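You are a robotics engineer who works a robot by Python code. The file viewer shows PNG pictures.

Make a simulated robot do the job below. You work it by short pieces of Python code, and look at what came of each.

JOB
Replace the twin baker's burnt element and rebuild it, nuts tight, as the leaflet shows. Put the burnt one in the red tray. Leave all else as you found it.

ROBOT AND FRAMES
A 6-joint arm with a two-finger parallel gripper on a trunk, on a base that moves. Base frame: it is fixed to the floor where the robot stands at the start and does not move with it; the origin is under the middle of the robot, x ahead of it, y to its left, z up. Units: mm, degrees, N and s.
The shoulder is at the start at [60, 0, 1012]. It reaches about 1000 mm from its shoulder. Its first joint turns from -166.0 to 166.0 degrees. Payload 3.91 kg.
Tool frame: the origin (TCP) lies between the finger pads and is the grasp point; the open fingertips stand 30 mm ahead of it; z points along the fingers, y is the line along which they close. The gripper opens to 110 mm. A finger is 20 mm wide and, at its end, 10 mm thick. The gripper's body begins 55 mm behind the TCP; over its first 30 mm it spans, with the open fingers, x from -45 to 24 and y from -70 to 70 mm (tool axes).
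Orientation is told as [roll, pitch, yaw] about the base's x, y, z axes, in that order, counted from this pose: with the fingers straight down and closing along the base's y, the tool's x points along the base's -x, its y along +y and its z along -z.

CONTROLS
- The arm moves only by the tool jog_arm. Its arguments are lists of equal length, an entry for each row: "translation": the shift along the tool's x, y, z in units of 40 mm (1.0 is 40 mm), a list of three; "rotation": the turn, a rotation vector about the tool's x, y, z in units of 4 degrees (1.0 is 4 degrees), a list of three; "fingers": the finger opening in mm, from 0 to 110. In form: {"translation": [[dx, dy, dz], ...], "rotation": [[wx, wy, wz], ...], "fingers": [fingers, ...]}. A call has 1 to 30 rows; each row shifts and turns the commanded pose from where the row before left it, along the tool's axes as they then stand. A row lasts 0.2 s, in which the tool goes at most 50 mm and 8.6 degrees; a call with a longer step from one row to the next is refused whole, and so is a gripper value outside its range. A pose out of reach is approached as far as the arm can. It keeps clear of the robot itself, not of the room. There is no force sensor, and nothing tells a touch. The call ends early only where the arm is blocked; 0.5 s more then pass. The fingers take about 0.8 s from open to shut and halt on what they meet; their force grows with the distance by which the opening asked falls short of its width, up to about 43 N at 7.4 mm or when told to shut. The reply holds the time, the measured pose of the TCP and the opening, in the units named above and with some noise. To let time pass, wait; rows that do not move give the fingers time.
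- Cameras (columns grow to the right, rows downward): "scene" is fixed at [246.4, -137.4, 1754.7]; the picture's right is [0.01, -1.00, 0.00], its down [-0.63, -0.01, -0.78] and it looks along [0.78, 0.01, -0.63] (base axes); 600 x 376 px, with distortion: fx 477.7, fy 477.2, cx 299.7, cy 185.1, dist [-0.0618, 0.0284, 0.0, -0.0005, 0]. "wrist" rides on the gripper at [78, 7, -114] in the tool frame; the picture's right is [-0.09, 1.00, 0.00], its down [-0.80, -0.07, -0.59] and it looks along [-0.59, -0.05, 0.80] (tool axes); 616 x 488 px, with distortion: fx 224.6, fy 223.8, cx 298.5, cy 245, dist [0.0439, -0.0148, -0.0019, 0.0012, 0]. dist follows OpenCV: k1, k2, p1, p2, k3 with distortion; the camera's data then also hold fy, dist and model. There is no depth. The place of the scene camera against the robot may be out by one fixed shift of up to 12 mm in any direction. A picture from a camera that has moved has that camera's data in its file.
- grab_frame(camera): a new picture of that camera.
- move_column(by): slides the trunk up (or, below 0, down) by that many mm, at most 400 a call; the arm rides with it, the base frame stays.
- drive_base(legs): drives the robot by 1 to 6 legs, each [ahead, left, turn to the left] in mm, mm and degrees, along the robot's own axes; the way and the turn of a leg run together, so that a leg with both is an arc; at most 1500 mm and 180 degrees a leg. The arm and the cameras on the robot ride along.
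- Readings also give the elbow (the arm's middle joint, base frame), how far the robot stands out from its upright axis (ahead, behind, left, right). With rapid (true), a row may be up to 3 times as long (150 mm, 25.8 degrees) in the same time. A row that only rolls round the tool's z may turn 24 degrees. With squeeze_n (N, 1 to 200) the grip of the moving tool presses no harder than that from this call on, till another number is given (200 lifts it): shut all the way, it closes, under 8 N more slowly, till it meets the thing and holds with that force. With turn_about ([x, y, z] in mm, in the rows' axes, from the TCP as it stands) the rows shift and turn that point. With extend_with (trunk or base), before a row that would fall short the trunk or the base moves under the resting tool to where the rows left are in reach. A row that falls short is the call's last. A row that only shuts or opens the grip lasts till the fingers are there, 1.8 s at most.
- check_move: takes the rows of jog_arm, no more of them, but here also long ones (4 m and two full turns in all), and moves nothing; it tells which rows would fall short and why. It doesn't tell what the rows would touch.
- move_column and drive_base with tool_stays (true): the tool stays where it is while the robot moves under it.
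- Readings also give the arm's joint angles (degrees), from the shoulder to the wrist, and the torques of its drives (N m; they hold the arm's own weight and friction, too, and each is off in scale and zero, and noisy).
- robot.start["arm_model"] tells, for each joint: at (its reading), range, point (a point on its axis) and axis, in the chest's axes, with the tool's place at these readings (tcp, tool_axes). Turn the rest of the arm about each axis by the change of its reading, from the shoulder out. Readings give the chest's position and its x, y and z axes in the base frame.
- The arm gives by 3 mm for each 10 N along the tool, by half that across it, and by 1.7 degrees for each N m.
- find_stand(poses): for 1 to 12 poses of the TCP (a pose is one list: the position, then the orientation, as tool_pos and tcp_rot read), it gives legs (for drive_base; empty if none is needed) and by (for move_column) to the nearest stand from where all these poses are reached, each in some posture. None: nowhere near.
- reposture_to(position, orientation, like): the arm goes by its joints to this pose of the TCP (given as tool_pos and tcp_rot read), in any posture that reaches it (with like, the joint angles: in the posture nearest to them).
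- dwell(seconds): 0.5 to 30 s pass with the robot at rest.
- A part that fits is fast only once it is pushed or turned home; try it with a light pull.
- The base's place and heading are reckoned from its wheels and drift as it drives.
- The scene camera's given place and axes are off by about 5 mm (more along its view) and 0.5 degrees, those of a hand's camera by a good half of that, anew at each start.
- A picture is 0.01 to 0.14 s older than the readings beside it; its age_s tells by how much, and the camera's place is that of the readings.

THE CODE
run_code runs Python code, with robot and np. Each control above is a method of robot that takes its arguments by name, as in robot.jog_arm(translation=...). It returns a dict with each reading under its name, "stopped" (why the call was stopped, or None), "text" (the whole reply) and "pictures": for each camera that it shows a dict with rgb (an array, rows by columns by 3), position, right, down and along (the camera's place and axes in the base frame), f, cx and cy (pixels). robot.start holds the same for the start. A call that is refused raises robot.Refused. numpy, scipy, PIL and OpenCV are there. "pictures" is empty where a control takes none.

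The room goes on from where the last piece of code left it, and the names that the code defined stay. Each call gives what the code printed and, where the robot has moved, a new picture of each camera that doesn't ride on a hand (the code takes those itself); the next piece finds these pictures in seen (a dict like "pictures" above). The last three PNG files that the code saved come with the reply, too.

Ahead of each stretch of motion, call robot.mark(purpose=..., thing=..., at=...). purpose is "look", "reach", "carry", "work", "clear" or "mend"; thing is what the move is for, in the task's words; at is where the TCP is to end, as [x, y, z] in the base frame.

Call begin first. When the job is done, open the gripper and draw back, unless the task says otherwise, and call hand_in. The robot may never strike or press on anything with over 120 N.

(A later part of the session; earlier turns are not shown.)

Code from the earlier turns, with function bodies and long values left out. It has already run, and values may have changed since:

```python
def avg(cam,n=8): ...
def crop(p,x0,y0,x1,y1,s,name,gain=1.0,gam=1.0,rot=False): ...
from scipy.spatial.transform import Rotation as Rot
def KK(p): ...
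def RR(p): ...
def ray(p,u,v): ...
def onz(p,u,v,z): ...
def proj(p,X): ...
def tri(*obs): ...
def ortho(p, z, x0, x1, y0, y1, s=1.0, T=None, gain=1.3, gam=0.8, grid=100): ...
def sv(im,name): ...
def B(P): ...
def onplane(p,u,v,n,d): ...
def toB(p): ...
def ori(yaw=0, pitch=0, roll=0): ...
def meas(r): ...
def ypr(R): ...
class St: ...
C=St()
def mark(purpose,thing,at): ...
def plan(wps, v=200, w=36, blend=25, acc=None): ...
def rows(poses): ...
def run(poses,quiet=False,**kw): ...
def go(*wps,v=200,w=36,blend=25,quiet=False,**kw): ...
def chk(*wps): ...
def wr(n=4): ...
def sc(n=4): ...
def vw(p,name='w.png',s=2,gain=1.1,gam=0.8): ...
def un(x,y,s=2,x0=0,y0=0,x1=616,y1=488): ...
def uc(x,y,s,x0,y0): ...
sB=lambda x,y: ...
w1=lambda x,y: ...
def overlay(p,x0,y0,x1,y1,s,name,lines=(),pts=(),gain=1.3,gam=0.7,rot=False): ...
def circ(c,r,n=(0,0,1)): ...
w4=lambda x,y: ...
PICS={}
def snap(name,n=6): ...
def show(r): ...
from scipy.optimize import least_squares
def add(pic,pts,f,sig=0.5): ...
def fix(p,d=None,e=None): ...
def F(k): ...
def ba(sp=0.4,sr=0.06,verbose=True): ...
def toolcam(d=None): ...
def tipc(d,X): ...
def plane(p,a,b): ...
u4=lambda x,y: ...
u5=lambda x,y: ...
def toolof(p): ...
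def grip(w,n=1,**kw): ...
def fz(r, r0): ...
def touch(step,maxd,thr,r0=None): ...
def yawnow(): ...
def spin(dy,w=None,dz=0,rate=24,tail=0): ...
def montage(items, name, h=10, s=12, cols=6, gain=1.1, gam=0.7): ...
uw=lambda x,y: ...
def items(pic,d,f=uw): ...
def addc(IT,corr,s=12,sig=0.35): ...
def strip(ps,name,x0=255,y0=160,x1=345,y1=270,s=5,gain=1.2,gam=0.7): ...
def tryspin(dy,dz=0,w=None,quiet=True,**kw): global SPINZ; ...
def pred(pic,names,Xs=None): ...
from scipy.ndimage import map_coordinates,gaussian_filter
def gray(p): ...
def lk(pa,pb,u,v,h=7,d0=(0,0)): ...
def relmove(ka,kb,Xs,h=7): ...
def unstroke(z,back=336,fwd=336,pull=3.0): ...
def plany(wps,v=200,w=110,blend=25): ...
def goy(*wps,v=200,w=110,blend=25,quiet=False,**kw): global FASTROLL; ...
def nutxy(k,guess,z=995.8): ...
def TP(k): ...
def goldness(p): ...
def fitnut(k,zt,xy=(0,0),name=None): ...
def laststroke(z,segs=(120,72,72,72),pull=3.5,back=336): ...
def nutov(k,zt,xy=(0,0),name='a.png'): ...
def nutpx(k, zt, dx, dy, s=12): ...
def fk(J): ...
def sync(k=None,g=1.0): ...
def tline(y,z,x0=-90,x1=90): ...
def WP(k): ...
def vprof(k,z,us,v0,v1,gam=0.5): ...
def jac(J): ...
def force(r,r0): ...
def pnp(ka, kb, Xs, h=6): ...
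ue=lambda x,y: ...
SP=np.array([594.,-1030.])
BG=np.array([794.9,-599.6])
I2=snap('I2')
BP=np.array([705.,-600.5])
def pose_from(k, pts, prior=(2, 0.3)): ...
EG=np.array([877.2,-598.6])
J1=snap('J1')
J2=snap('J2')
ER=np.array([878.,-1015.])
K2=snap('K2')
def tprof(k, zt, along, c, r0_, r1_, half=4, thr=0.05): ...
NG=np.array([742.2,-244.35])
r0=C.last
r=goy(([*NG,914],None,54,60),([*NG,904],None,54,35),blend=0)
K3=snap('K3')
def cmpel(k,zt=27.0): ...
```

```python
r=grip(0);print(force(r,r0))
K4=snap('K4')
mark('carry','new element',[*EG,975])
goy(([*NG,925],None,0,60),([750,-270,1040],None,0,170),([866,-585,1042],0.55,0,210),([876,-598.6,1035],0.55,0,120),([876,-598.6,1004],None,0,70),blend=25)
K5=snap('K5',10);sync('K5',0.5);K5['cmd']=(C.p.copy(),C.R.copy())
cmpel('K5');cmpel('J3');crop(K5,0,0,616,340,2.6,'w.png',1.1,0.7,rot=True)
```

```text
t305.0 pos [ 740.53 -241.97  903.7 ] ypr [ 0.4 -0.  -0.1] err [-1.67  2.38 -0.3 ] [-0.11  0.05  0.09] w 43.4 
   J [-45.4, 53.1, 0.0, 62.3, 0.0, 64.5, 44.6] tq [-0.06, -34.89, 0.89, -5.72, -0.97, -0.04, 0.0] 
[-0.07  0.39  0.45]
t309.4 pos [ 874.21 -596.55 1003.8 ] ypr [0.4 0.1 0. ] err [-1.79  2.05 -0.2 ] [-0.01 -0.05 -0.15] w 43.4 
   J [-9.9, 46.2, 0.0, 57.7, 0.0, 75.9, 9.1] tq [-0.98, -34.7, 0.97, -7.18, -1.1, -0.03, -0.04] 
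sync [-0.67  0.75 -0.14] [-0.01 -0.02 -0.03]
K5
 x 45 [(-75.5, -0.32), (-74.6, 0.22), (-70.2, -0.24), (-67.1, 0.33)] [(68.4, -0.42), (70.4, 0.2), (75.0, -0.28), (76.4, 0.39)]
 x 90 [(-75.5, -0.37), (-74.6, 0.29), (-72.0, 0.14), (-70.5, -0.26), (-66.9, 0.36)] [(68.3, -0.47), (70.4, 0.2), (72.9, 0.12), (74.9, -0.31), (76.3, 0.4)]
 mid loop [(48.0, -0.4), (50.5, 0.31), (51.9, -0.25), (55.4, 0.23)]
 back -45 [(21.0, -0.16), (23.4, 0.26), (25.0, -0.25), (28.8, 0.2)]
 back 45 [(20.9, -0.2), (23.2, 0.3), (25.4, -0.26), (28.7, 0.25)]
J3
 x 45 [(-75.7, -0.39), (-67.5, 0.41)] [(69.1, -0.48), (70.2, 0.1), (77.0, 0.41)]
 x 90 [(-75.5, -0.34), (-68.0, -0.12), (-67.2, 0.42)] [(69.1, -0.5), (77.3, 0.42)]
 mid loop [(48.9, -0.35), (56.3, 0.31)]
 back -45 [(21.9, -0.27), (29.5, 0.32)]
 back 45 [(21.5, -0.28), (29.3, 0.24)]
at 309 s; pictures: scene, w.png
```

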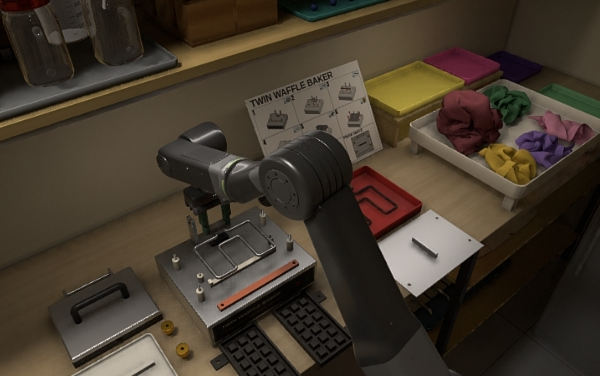

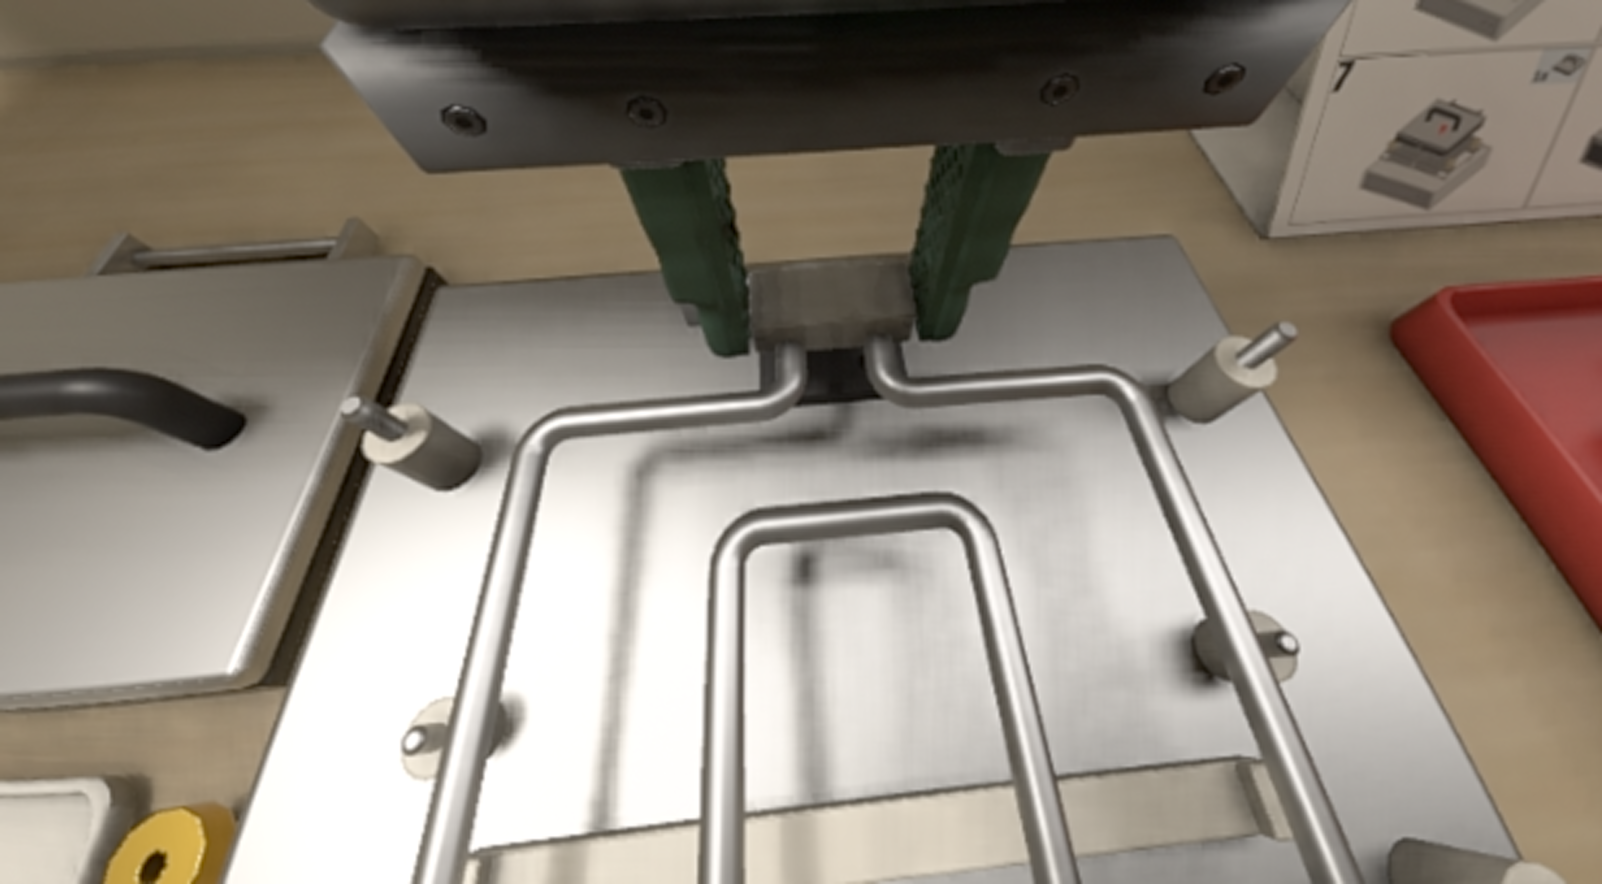

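```python
q=WP('J3')
XJ=np.array([onz(q,*ue(*xy),z) for xy,z in[((227,302),976),((1017,241),976),((273,586),957),((1022,505),957),((990,172),854),((916,170),930),((1133,215),880),((300,187),881),((150,527),881),((255,162),872),((1115,100),900)]])
print(XJ)
e2=pnp('J3','J2',XJ);e4=pnp('J3','J4',XJ);e0=pnp('J3','J0',XJ);e5=pnp('J3','K5',XJ)
print(C.p,ypr(C.R),ypr(PICS['J3']['cmd'][1]))
```

```text
[[ 858.34 -479.45  976.  ]
 [ 860.36 -715.53  976.  ]
 [ 793.92 -505.48  957.  ]
 [ 795.33 -690.41  957.  ]
 [ 976.11 -851.47  854.  ]
 [ 924.75 -737.03  930.  ]
 [ 921.01 -886.9   880.  ]
 [ 976.5  -404.18  881.  ]
 [ 813.61 -407.27  881.  ]
 [1006.97 -361.15  872.  ]
 [ 993.63 -912.06  900.  ]]
J2 dev from believed [-0.61  1.15 -0.32  0.01  0.11  0.02] rms 0.30 [0.23 0.26 0.34 0.29 0.19 0.47 0.07 0.13 0.16 0.25 0.08]
J4 dev from believed [0.02 0.76 0.18 0.09 0.16 0.02] rms 2.58 [0.94 0.52 0.89 0.96 0.27 0.57 0.13 0.23 0.34 0.28 0.17]
J0 dev from believed [-0.46  0.96 -1.12  0.18 -0.06 -0.05] rms 0.22 [0.39 0.19 0.38 0.3  0.24 0.27 0.1  0.13 0.12 0.15 0.06]
K5 dev from believed [-0.68  0.95  0.04  0.08 -0.04 -0.11] rms 0.21 [0.46 0.17 0.47 0.38 0.21 0.35 0.15 0.21 0.12 0.11 0.07]
[ 875.33 -597.85 1003.86] [0.52 0.07 0.  ] [ 0.55  0.08 -0.04]
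at 309 s; pictures: none, as the robot has not moved
```

```python
goy(([876.2,-598.1,989],0.66,0,40))
K6=snap('K6',8);e6=pnp('J3','K6',XJ);print('real',C.p+e6[:3],'want [875.5,-597.15]',ypr(C.R)[0]+e6[5])
```

```text
t310.2 pos [ 877.25 -598.01  987.2 ] ypr [0.4 0.1 0. ] err [ 1.05  0.09 -1.8 ] [-0.   -0.03 -0.26] w 43.4 
   J [-9.9, 47.3, 0.0, 58.4, 0.0, 74.0, 9.0] tq [-0.75, -35.19, 0.62, -6.78, -0.99, -0.04, -0.01] 
K6 dev from believed [ 0.18  1.29 -1.33  0.07 -0.08 -0.23] rms 0.12 [0.1  0.15 0.09 0.13 0.18 0.29 0.14 0.12 0.07 0.11 0.06]
real [ 876.38 -596.81  987.67] want [875.5,-597.15] 0.43339843820853635
at 310 s; pictures: scene
```

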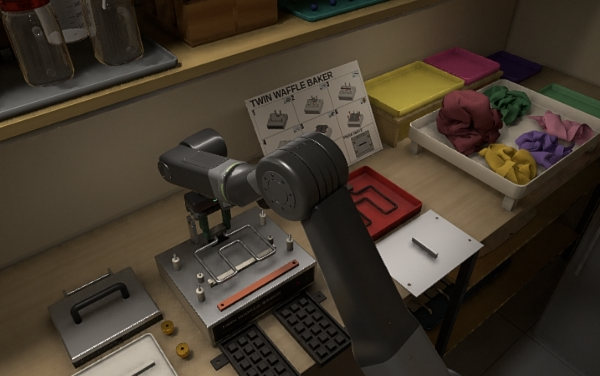

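```python
mark('work','new element',[875.6,-598.4,975])
r0=C.last
for z in(985.5,982.5,979.5,976.5):
    r=run([(np.array([875.6,-598.4,z]),C.R,0)],quiet=True);f=force(r,r0);print(z,'dz %.1f'%(meas(r)[0][2]-z),f)
    if f[2]>5: break
K7=snap('K7',8);e=pnp('J2','K7',XJ+[0.6,-1.15,0.3]);print('real in J2 frame',C.p+e[:3],'J2',PICS['J2']['cmd'][0]);strip([J2,K7],'a.png',x0=245,x1=355,gain=1.8,s=6)
```

```text
985.5 dz -1.2 [0.22 0.58 0.42]
982.5 dz -0.9 [0.06 0.32 0.02]
979.5 dz -1.3 [ 0.08  0.54 -0.51]
976.5 dz -1.4 [-0.06  0.53  0.68]
K7 dev from believed [-0.72  0.51 -0.08  0.06 -0.21 -0.26] rms 0.11 [0.15 0.09 0.15 0.16 0.15 0.18 0.12 0.16 0.07 0.16 0.06]
real in J2 frame [ 874.88 -597.89  976.42] J2 [ 877.2 -598.6  974.5]
at 312 s; pictures: scene, a.png
```

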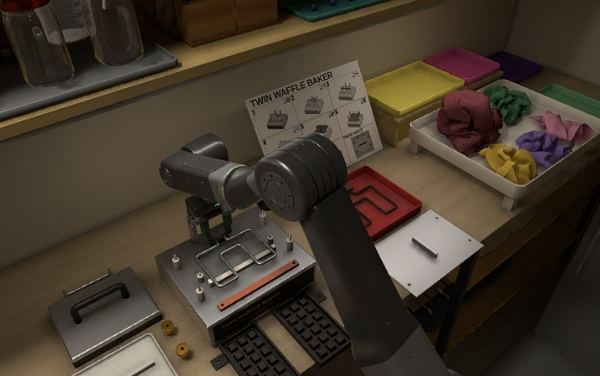

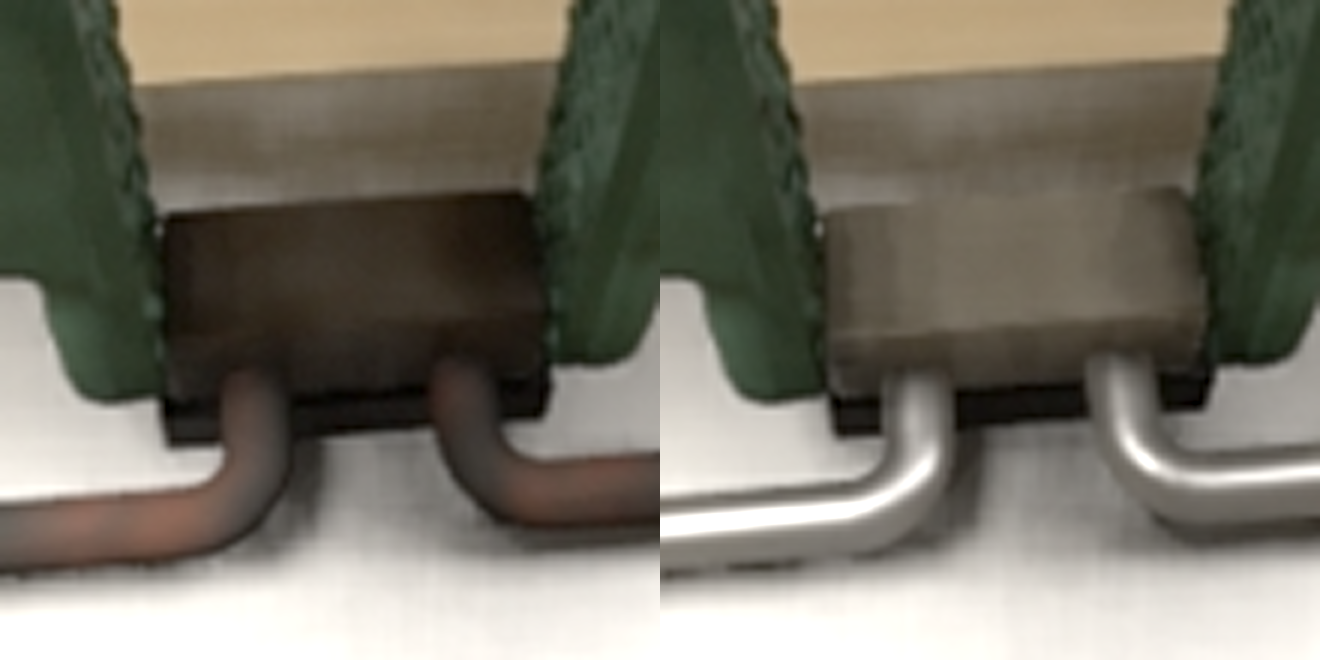

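```python
XJ2=XJ+[0.6,-1.15,0.3]
for z in(974,971):
    r=run([(np.array([876.5,-598.7,z]),C.R,0)],quiet=True);f=force(r,r0);print(z,'dz %.1f'%(meas(r)[0][2]-z),f)
    k='K8_%d'%z;snap(k,6);e=pnp('J2',k,XJ2);print('real in J2 frame',C.p+e[:3])
cmpel(k);strip([J2,PICS[k]],'a.png',x0=245,x1=355,gain=1.8,s=6)
```

```text
974 dz 1.0 [-0.61  2.56  9.94]
K8_974 dev from believed [-1.37  0.69  1.55 -0.04 -0.14 -0.29] rms 0.11 [0.18 0.12 0.12 0.15 0.13 0.23 0.14 0.16 0.12 0.17 0.05]
real in J2 frame [ 875.13 -598.01  975.55]
971 dz 4.0 [-3.48  0.36 15.43]
K8_971 dev from believed [-1.12  0.55  4.5  -0.03 -0.14 -0.28] rms 2.61 [0.22 0.08 1.   0.15 0.14 0.23 0.13 0.13 0.1  0.16 0.06]
real in J2 frame [ 875.38 -598.15  975.5 ]
K8_971
 x 45 [(-75.5, -0.32), (-74.5, 0.21), (-70.4, -0.22), (-67.0, 0.33)] [(68.3, -0.38), (70.5, 0.18), (74.9, -0.27), (76.4, 0.39)]
 x 90 [(-75.6, -0.29), (-74.6, 0.29), (-72.0, 0.15), (-70.5, -0.28), (-67.0, 0.4)] [(65.2, 0.18), (68.3, -0.54), (70.4, 0.21), (72.9, 0.14), (74.8, -0.32), (76.3, 0.45)]
 mid loop [(48.0, -0.34), (50.6, 0.29), (51.9, -0.25), (55.4, 0.14)]
 back -45 [(20.9, -0.16), (23.4, 0.25), (25.0, -0.24), (29.1, -0.13), (31.0, 0.19)]
 back 45 [(21.0, -0.22), (23.3, 0.3), (25.4, -0.27), (29.9, 0.14)]
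at 313 s; pictures: scene, a.png
```

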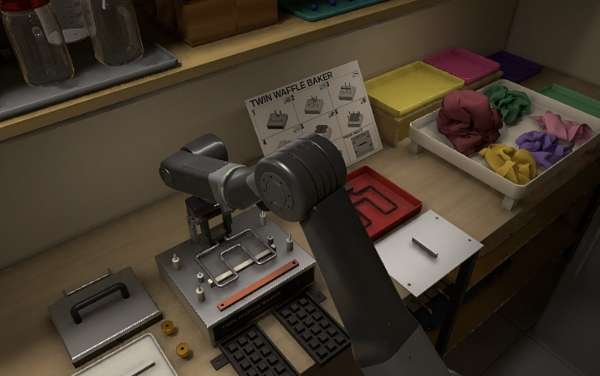

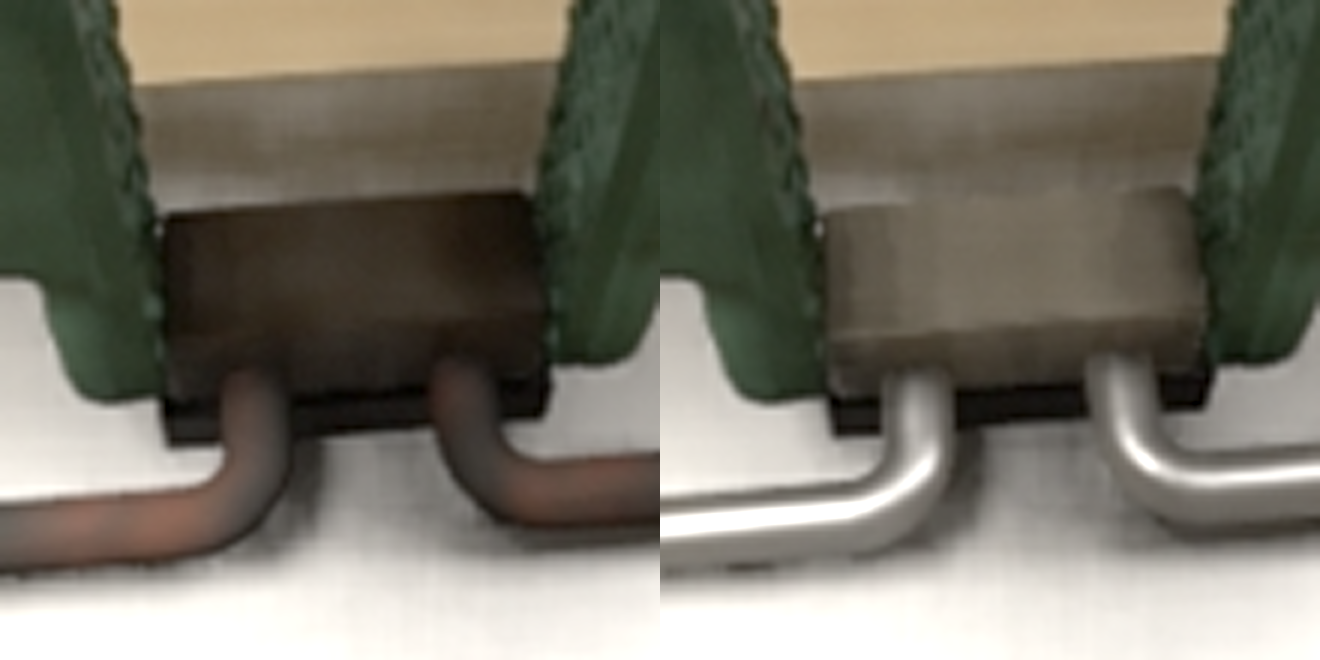

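```python
r=run([(np.array([876.2,-598.7,974.]),C.R,0),(np.array([876.2,-598.7,976.7]),C.R,0)],quiet=True);print(force(r,r0))
snap('K9',6);e=pnp('J2','K9',XJ2);print('real in J2 frame',C.p+e[:3])
```

```text
[-0.11  0.37  2.41]
K9 dev from believed [-0.45  1.   -1.13 -0.04 -0.14 -0.28] rms 0.09 [0.16 0.11 0.11 0.15 0.14 0.16 0.09 0.12 0.1  0.15 0.06]
real in J2 frame [ 875.75 -597.7   975.57]
at 314 s; pictures: scene
```

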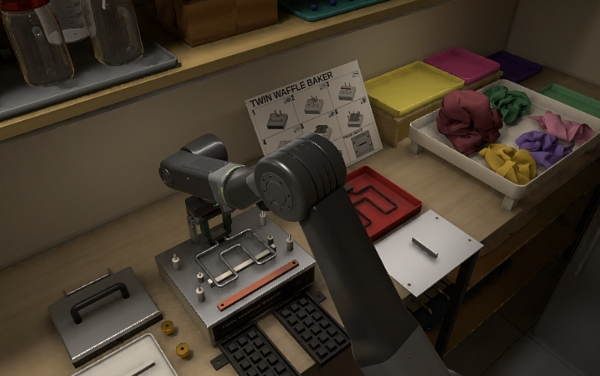

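```python
mark('clear','new element',[*EG,1020])
grip(54,quiet=True)
K10=snap('K10');cmpel('K10')
mark('reach','bar',[*BP,962])
goy(([876,-598.7,1000],None,54,100),([850,-599,1038],12,50),([740,-600,1030],70,32),([*BP,1000],90.55,28),([*BP,976],None,28,70),blend=18,v=200)
M0=snap('M0',8);crop(M0,0,0,616,340,2.6,'w.png',1.1,0.7,rot=True)
for k,zt in(('I3',24),('I5',24),('I6',26),('M0',41)):
    print(k,[tprof(k,zt,'y',x,-14,14,thr=.12) for x in(30,80)],tprof(k,zt,'x',0,85,108,half=1,thr=.08))
```

```text
K10
 x 45 [(-75.7, -0.27), (-74.7, 0.24), (-70.6, -0.22), (-67.1, 0.33)] [(65.1, 0.11), (68.6, -0.37), (70.8, 0.18), (75.2, -0.28), (76.6, 0.39)]
 x 90 [(-75.7, -0.27), (-74.8, 0.28), (-72.2, 0.16), (-70.7, -0.28), (-67.1, 0.38)] [(65.4, 0.19), (68.6, -0.52), (70.7, 0.21), (73.2, 0.16), (75.0, -0.33), (76.6, 0.53)]
 mid loop [(47.7, -0.36), (50.3, 0.29), (51.7, -0.25), (55.3, 0.12)]
 back -45 [(20.7, -0.17), (23.1, 0.25), (24.7, -0.25), (28.7, -0.11), (30.9, 0.19)]
 back 45 [(20.6, -0.23), (22.9, 0.3), (25.0, -0.27), (29.6, 0.13)]
t318.0 pos [ 703.55 -600.52  974.8 ] ypr [90.6  0.2  0.2] err [-1.45 -0.02 -1.2 ] [0.13 0.2  0.05] w 28.0 
   J [-13.1, 28.8, 0.0, 93.0, 0.2, 58.2, -78.1] tq [0.19, -21.89, 0.86, -5.06, -0.85, -0.07, -0.05] 
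I3 [[(-7.8, 0.21), (8.2, -0.22)], [(8.1, -0.3), (10.6, 0.13)]] [(90.8, -0.35), (92.8, 0.41), (95.1, -0.11), (95.9, -0.2), (96.5, -0.34), (97.6, 0.45), (102.5, -0.1), (103.1, 0.61), (104.5, -4.15)]
I5 [[(8.0, -0.2), (9.2, 0.18)], [(-7.8, -0.4), (8.0, -0.32), (9.7, 0.2)]] [(90.5, -0.21), (91.2, 0.1), (95.2, -0.08), (97.7, 0.32), (102.6, -0.1), (103.1, 0.48), (104.5, -3.84)]
I6 [[(7.7, -0.23), (9.0, 0.21)], [(-8.4, -0.35), (7.7, -0.3), (9.5, 0.2)]] [(90.9, -0.2), (91.4, 0.18), (97.0, -0.22), (98.1, 0.26), (103.1, -0.09), (103.6, 0.49), (104.8, -3.76), (104.9, -2.85)]
M0 [[(7.9, -0.21), (9.3, 0.21)], [(-8.1, -0.3), (8.1, -0.28), (9.5, 0.18)]] [(91.0, -0.17), (91.5, 0.09), (96.8, -0.12), (98.3, 0.27), (103.8, 0.41), (107.6, -3.86)]
at 318 s; pictures: scene, w.png
```

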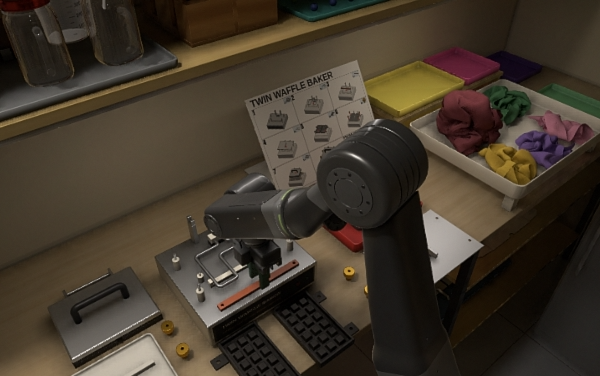

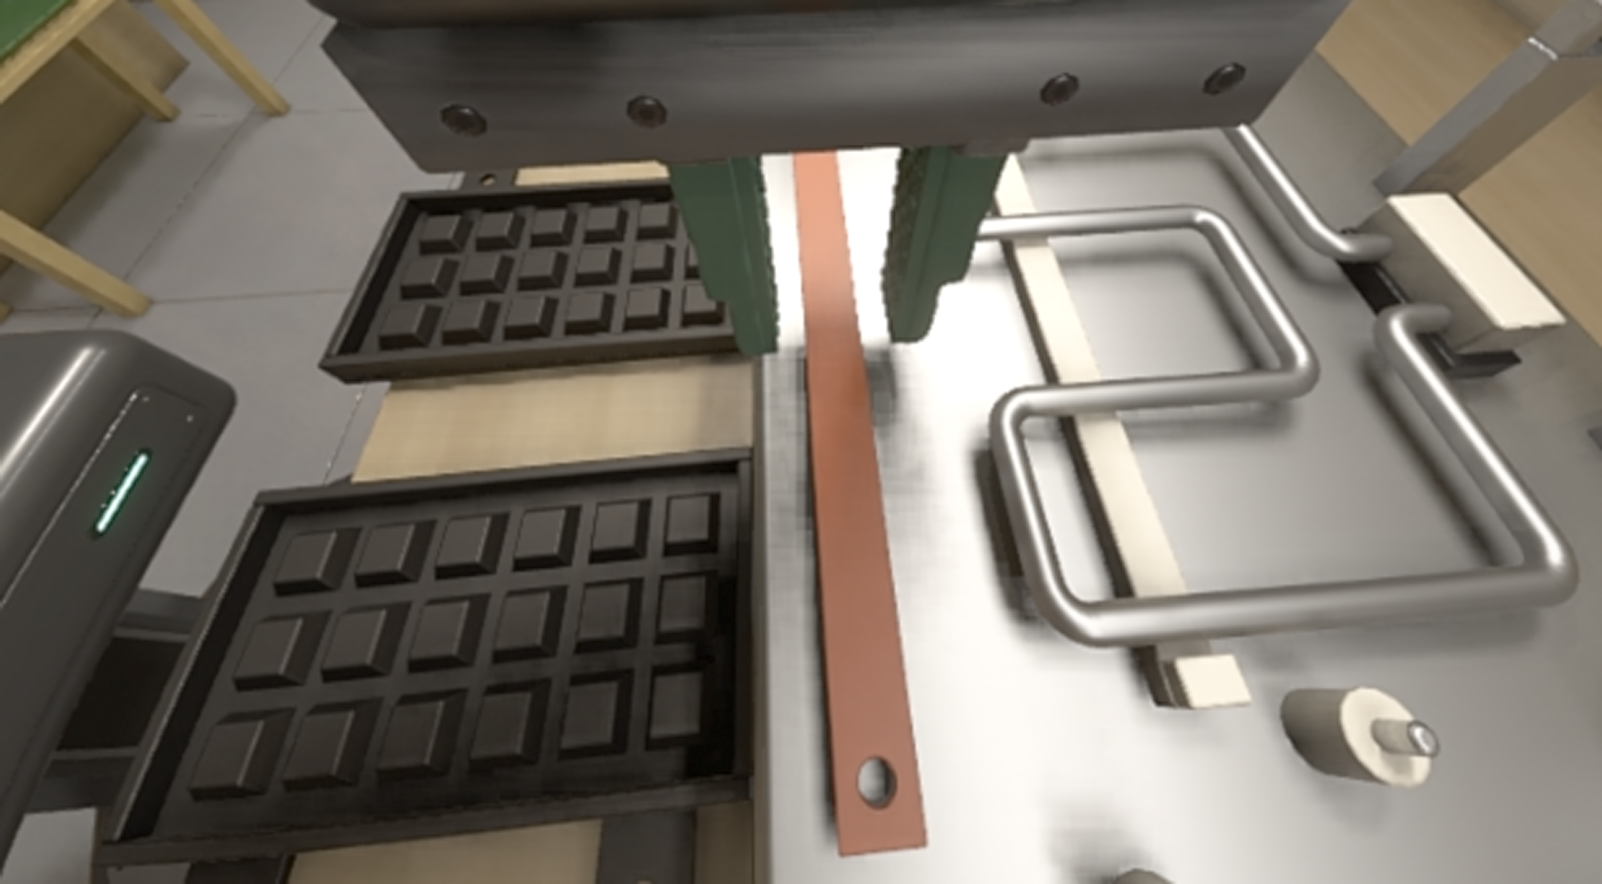

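```python
r0=C.last
r=goy(([*BP,963.5],None,26,40));print(force(r,r0))
for i in range(5):
    if force(r,r0)[2]>1.8: break
    r=run([(C.p-[0,0,1],C.R,C.w)],quiet=True);print(C.p[2],force(r,r0))
M1=snap('M1')
r=grip(0);print(force(r,r0));ZB0=C.p[2]
mark('carry','bar',[*BG,982])
goy(([*BP,980],None,0,50),([*BP,1008],None,0,100),([785,-599.8,1012],None,0,130),([*BG,995],None,0,60),blend=12)
M2=snap('M2',8);crop(M2,0,0,616,340,2.0,'w.png',1.1,0.7,rot=True)
for k,zt in(('I3',24),('I4',24),('M2',25)):
    print(k,[tprof(k,zt,'y',x,-14,14,thr=.12) for x in(30,80,100)],tprof(k,zt,'x',0,85,108,half=1,thr=.08))
```

```text
t318.8 pos [ 704.14 -598.94  962.3 ] ypr [90.7  0.2  0.2] err [-0.86  1.56 -1.2 ] [0.13 0.2  0.15] w 25.9 
   J [-13.1, 30.0, 0.0, 93.6, 0.2, 56.5, -78.1] tq [-0.41, -23.07, 1.13, -4.61, -0.83, -0.08, -0.04] 
[ 0.42 -0.5  -1.33]
962.5 [ 0.69 -0.47 -1.65]
961.5 [-0.01 -0.29 -0.16]
960.5 [ 0.23 -0.1   0.27]
959.5 [-0.07 -0.28  0.44]
958.5 [ 1.01 -0.63  0.56]
t322.1 pos [ 703.95 -598.04  958.2 ] ypr [90.7  0.1  0.1] err [-1.05  2.46 -0.3 ] [0.03 0.1  0.15] w 15.1 
   J [-13.3, 30.3, 0.0, 94.0, 0.1, 55.5, -77.8] tq [-0.01, -19.33, 0.69, -3.77, -0.57, 0.13, -0.2] 
[0.64 0.03 4.68]
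t324.4 pos [ 794.53 -597.27  994.  ] ypr [90.7  0.1  0.2] err [-0.37  2.33 -1.  ] [0.03 0.2  0.15] w 15.1 
   J [-11.2, 37.2, 0.0, 75.3, 0.2, 67.5, -80.0] tq [-0.68, -28.66, 0.89, -6.19, -1.04, -0.12, -0.09] 
I3 [[(-7.8, 0.21), (8.2, -0.22)], [(8.1, -0.3), (10.6, 0.13)], [(-7.8, -0.41), (6.3, -1.03), (8.0, 0.32)]] [(90.8, -0.35), (92.8, 0.41), (95.1, -0.11), (95.9, -0.2), (96.5, -0.34), (97.6, 0.45), (102.5, -0.1), (103.1, 0.61), (104.5, -4.15)]
I4 [[(-7.7, -0.36), (8.1, 0.21)], [(-8.0, -0.13), (7.6, -0.14)], [(-7.8, -0.4), (6.3, -1.07), (8.1, 0.37)]] [(90.5, -0.24), (91.0, 0.2), (93.1, 0.14), (95.8, 0.4), (96.6, -0.72), (97.7, 0.32), (102.6, -0.11), (103.1, 0.62), (104.5, -4.29)]
M2 [[(-8.2, -0.22), (8.2, -0.22), (12.3, 0.17)], [(-8.0, -0.33), (7.9, -0.15)], [(-7.9, -0.47), (8.4, -0.51)]] [(91.7, -0.48), (92.4, 0.42), (93.5, 0.1), (95.3, -0.2), (95.8, 0.21), (97.7, -0.43), (98.8, 0.47), (103.9, -0.15), (104.3, 0.75), (104.7, -4.22)]
at 324 s; pictures: scene, w.png
```

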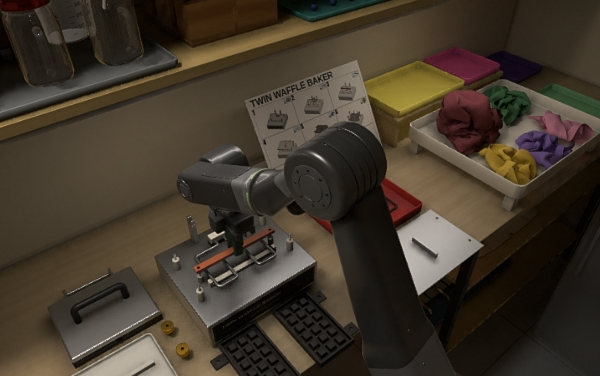

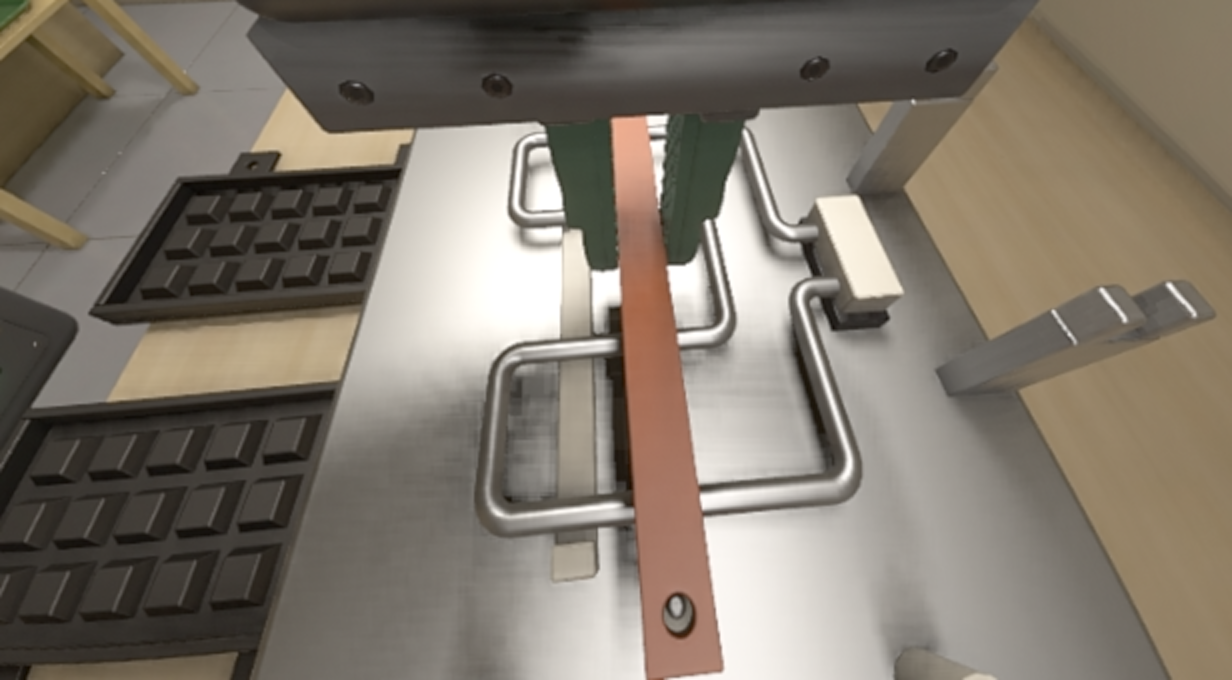

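```python
q=WP('I3')
XI=np.array([onz(q,*ue(*xy),z) for xy,z in[((546,580),946),((594,574),946),((958,355),930),((974,380),930),((860,160),930),((846,310),930),((65,302),867),((160,166),867),((237,152),854),((1165,262),1001)]])
e3=pnp('I3','I4',XI);e=pnp('I3','M2',XI);print('real',C.p+e[:3],'yaw',ypr(C.R)[0]+e[5],'ref',PICS['I3']['cmd'][0],ypr(PICS['I3']['cmd'][1]))
crop(PICS['M2'],255,155,300,215,12,'a.png',1.2,0.7,rot=True)
print(onz(WP('I3'),*ue(683,608),957),onz(WP('M2'),*ue(677,606),957-e[2]))
```

```text
I4 dev from believed [-0.19 -0.54  1.52  0.08 -0.13  0.03] rms 0.42 [0.67 0.76 0.08 0.13 0.16 0.19 0.24 0.06 0.27 0.4 ]
M2 dev from believed [-0.01  0.78  0.76  0.06 -0.14  0.27] rms 0.29 [0.68 0.19 0.07 0.08 0.12 0.13 0.2  0.04 0.21 0.25]
real [ 794.89 -598.82  995.76] yaw 90.82068578912998 ref [ 794.9 -599.6  981. ] [90.55  0.05 -0.09]
[ 796.66 -693.77  957.  ] [ 796.29 -694.85  956.24]
at 324 s; pictures: a.png
```

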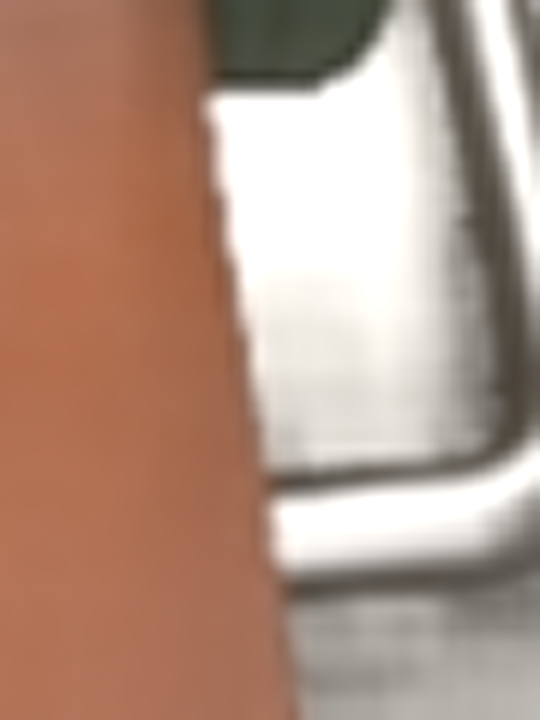

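```python
r0=C.last
BG2=np.array([795.4,-599.3])
r=goy(([*BG2,987],90.35,0,30),quiet=True);print(force(r,r0))
for z in(984,981.5,979.5,978):
    r=run([(np.array([*BG2,z]),C.R,0)],quiet=True);f=force(r,r0);print(z,'dz %.1f'%(meas(r)[0][2]-z),f)
    if f[2]>4: break
M3=snap('M3',8);e=pnp('I3','M3',XI);print('real',C.p+e[:3]);crop(M3,0,0,616,340,2.0,'w.png',1.1,0.7,rot=True)
```

```text
[ 0.55 -0.23 -0.71]
984 dz -2.1 [-0.02 -0.14  0.21]
981.5 dz -0.8 [-0.02  0.09  0.81]
979.5 dz -1.4 [0.04 0.31 0.76]
978 dz -0.1 [-0.1   0.54  1.9 ]
M3 dev from believed [ 0.46  0.78  0.23 -0.11 -0.11  0.42] rms 0.38 [0.29 0.15 0.06 0.08 0.33 0.09 0.16 0.04 0.18 0.16]
real [ 795.86 -598.52  978.23]
at 328 s; pictures: scene, w.png
```

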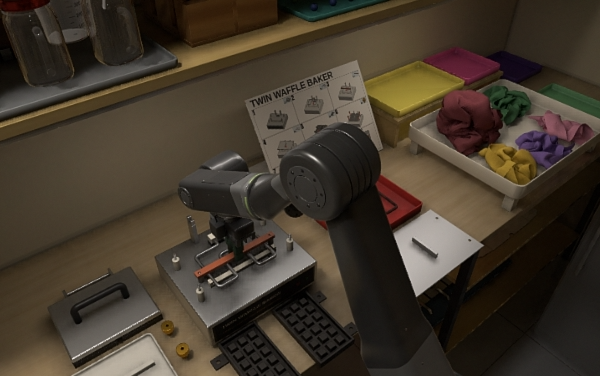

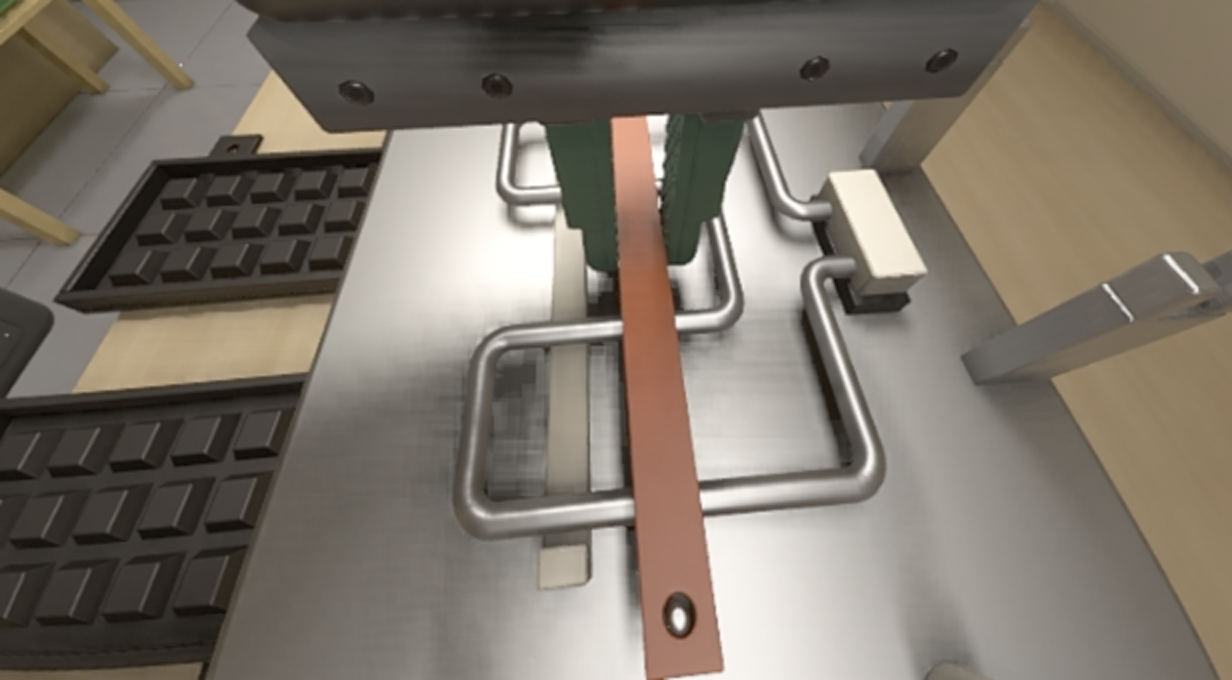

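```python
for z in(976.5,975):
    r=run([(np.array([*BG2,z]),C.R,0)],quiet=True);f=force(r,r0);print(z,'dz %.1f'%(meas(r)[0][2]-z),f)
    if f[2]>4: break
M4=snap('M4',8);e=pnp('I3','M4',XI);print('real',C.p+e[:3])
for k,zt in(('I3',24),('M4',22)):
    print(k,[tprof(k,zt,'y',x,-14,14,thr=.12) for x in(30,80)],tprof(k,zt,'x',0,85,108,half=1,thr=.08))
mark('clear','bar',[*BG2,1010])
grip(26,quiet=True)
M5=snap('M5',8)
strip([I2,M4,M5],'a.png',x0=230,x1=320,y0=0,y1=120,s=5)
```

```text
976.5 dz 1.4 [-0.61  1.23  3.9 ]
975 dz 2.4 [ 0.74  1.87 11.34]
M4 dev from believed [ 0.65  0.47  2.74 -0.1  -0.2   0.47] rms 2.56 [0.28 0.13 0.04 0.06 0.31 0.07 0.15 0.04 0.2  0.88]
real [ 796.05 -598.83  977.74]
I3 [[(-7.8, 0.21), (8.2, -0.22)], [(8.1, -0.3), (10.6, 0.13)]] [(90.8, -0.35), (92.8, 0.41), (95.1, -0.11), (95.9, -0.2), (96.5, -0.34), (97.6, 0.45), (102.5, -0.1), (103.1, 0.61), (104.5, -4.15)]
M4 [[], [(-7.7, -0.33), (8.1, -0.19), (10.7, 0.19)]] [(91.3, -0.35), (91.9, -0.1), (93.5, 0.39), (94.4, 0.1), (96.8, -0.4), (97.5, -0.23), (98.3, 0.48), (103.4, -0.15), (103.8, 0.78), (104.2, -4.25)]
at 329 s; pictures: scene, a.png
```

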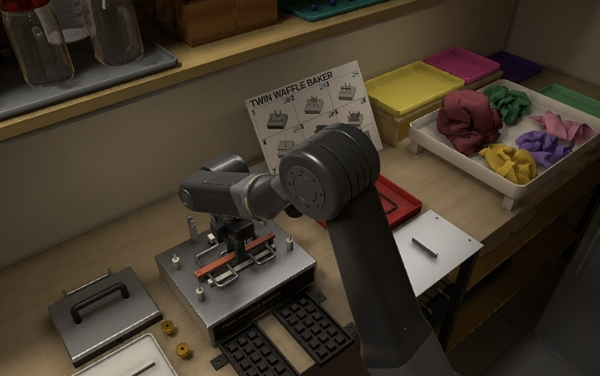

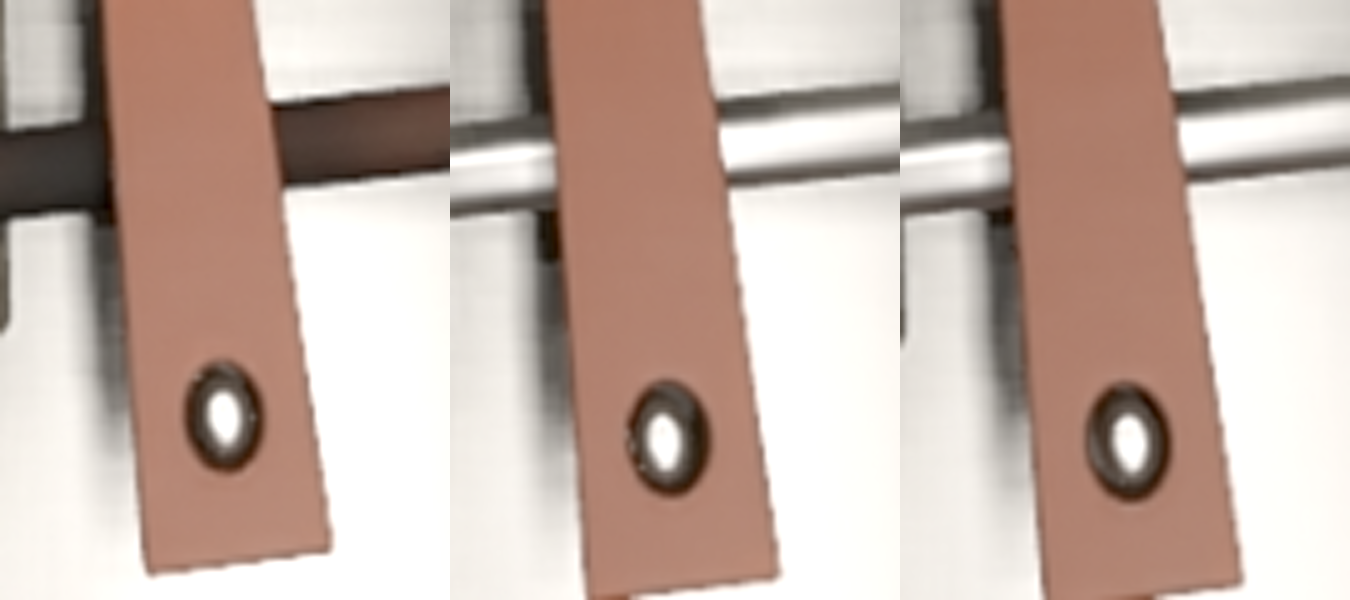

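```python
goy(([*BG2,1000],None,26,80),([800,-630,1050],20,26),blend=10)
M6=snap('M6',8);crop(M6,0,0,616,340,2.6,'w.png',1.0,0.8,rot=True)
```

```text
t331.4 pos [ 799.11 -629.12 1047.5 ] ypr [20.  -0.1 -0. ] err [-0.89  0.88 -2.5 ] [-0.06  0.16  0.  ] w 25.8 
   J [-7.9, 34.6, 0.0, 70.1, 0.1, 75.4, -12.5] tq [0.0, -26.15, 1.27, -6.99, -0.98, -0.07, -0.14]
at 331 s; pictures: scene, w.png
```

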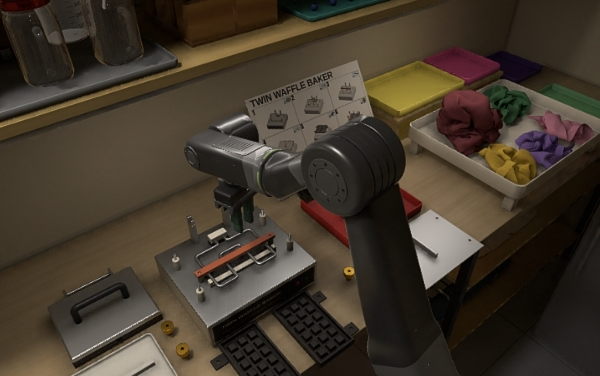

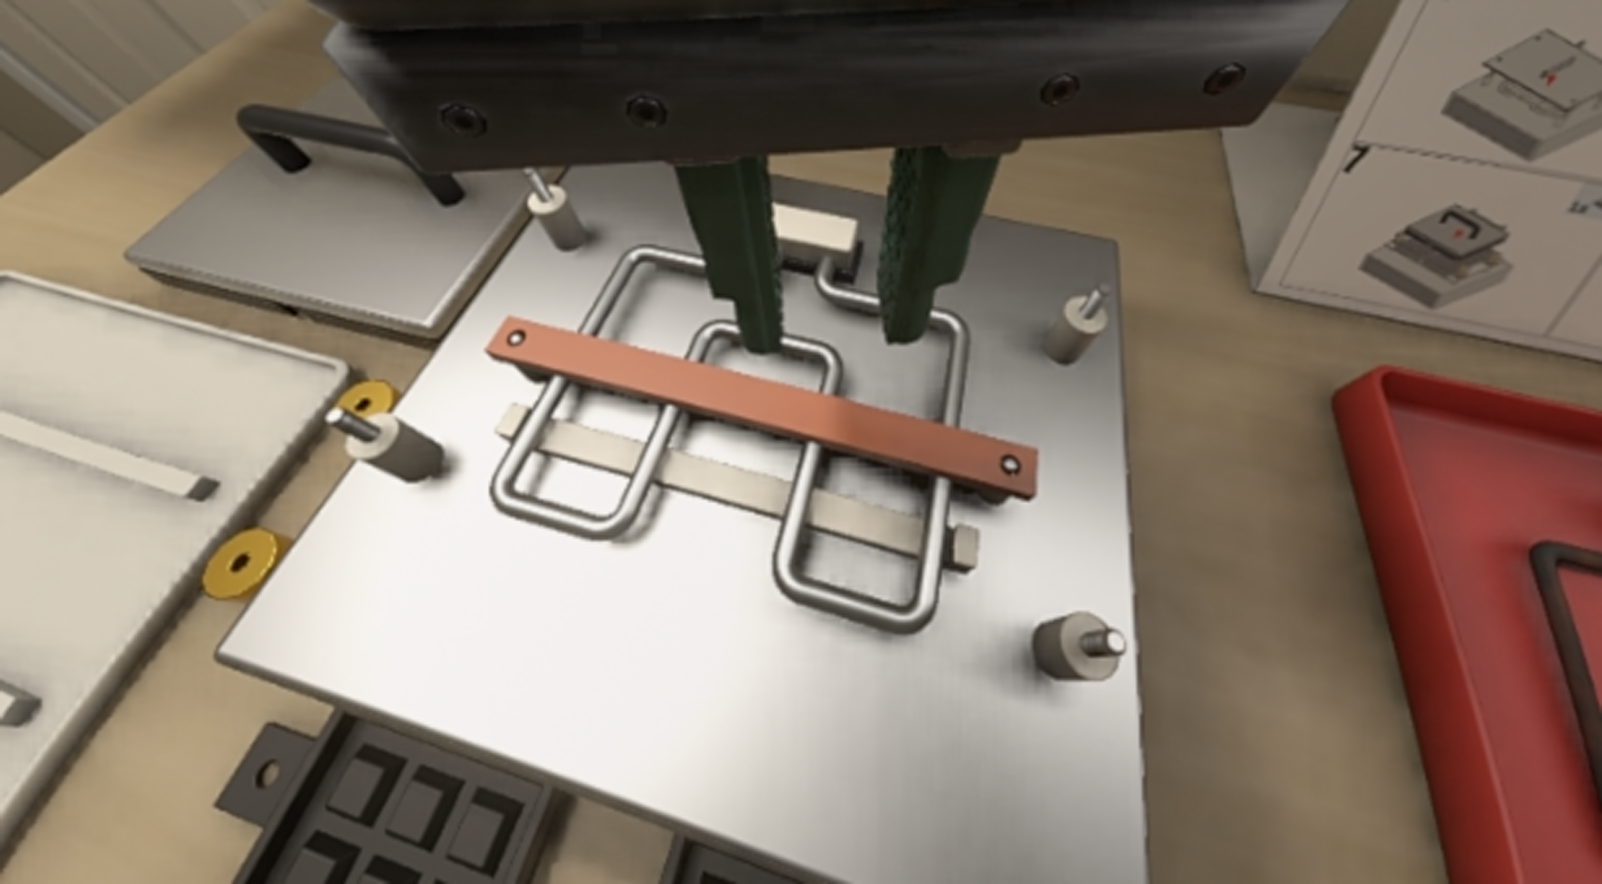

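```python
sync('M6',0.5)
mark('reach','sheet',[*SP,887])
goy(([620,-990,1000],2,26),([*SP,950],0.45,24),([*SP,908],0.45,24,90),blend=30,v=220)
O0=snap('O0',8);crop(O0,0,0,616,340,2.0,'w.png',1.0,0.8,rot=True)
def blob(k,u,v,r=12,dark=True):
    g=PICS[k]['rgb'].mean(2);u0,v0=int(round(u)),int(round(v));a=g[max(v0-r,0):v0+r+1,u0-r:u0+r+1]
    vv,uu=np.mgrid[max(v0-r,0):v0+r+1,u0-r:u0+r+1];bd=np.concatenate([a[0],a[-1],a[:,0],a[:,-1]]);bg=np.median(bd)
    lo=np.percentile(a,8);w=np.clip((bg-a)/(bg-lo)*2.2-0.6,0,1);return (w*uu).sum()/w.sum(),(w*vv).sum()/w.sum()
HP=[blob('H5',*ue(220,461),13),blob('H5',*ue(1051,381),12),blob('H5',*ue(344,153),8),blob('H5',*ue(892,120),7)]
HT=np.array([onz(TP('H5'),*h,33) for h in HP]);print(HT,np.linalg.norm(HT[0]-HT[1]),np.linalg.norm(HT[0]-HT[2]),np.linalg.norm(HT[2]-HT[3]))
def objpose(k,Xt,uv):
    # shift (tool frame) and turn about z of a held-shape model, from its points in picture k
    q=TP(k);f=lambda e:(proj(q,Xt@Rot.from_euler('z',e[3],degrees=True).as_matrix().T+e[:3])-uv).ravel()
    s=least_squares(f,np.zeros(4));print(k,'object shift',s.x,'res',s.fun.round(1));return s.x
g=proj(TP('O0'),HT+[0,0,20]);uv=np.array([blob('O0',*x,r) for x,r in zip(g,(12,12,8,7))]);print(uv-g)
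eo=objpose('O0',HT,uv)
```

```text
sync [-0.35  0.31 -0.96] [-0.    0.04 -0.02]
t335.3 pos [  593.37 -1029.24   906.5 ] ypr [ 0.5 -0.   0.2] err [-0.63  0.76 -1.5 ] [0.19 0.03 0.05] w 24.1 
   J [41.9, 42.1, 0.0, 84.0, 0.1, 53.9, -42.9] tq [-0.41, -28.75, 0.89, -4.08, -0.88, -0.12, 0.04] 
[[  54.77  118.24   33.  ]
 [  54.76 -117.79   33.  ]
 [ -55.28  118.35   33.  ]
 [ -55.36 -118.32   33.  ]] 236.03511034112134 110.05183080101584 236.6720881276029
[[-0.43  4.89]
 [ 2.23  3.85]
 [-0.33  2.37]
 [ 1.32  1.87]]
O0 object shift [-2.42  0.4  19.65  0.06] res [-0.1 -0.   0.1 -0.1  0.2  0.  -0.2  0.1]
at 335 s; pictures: scene, w.png
```

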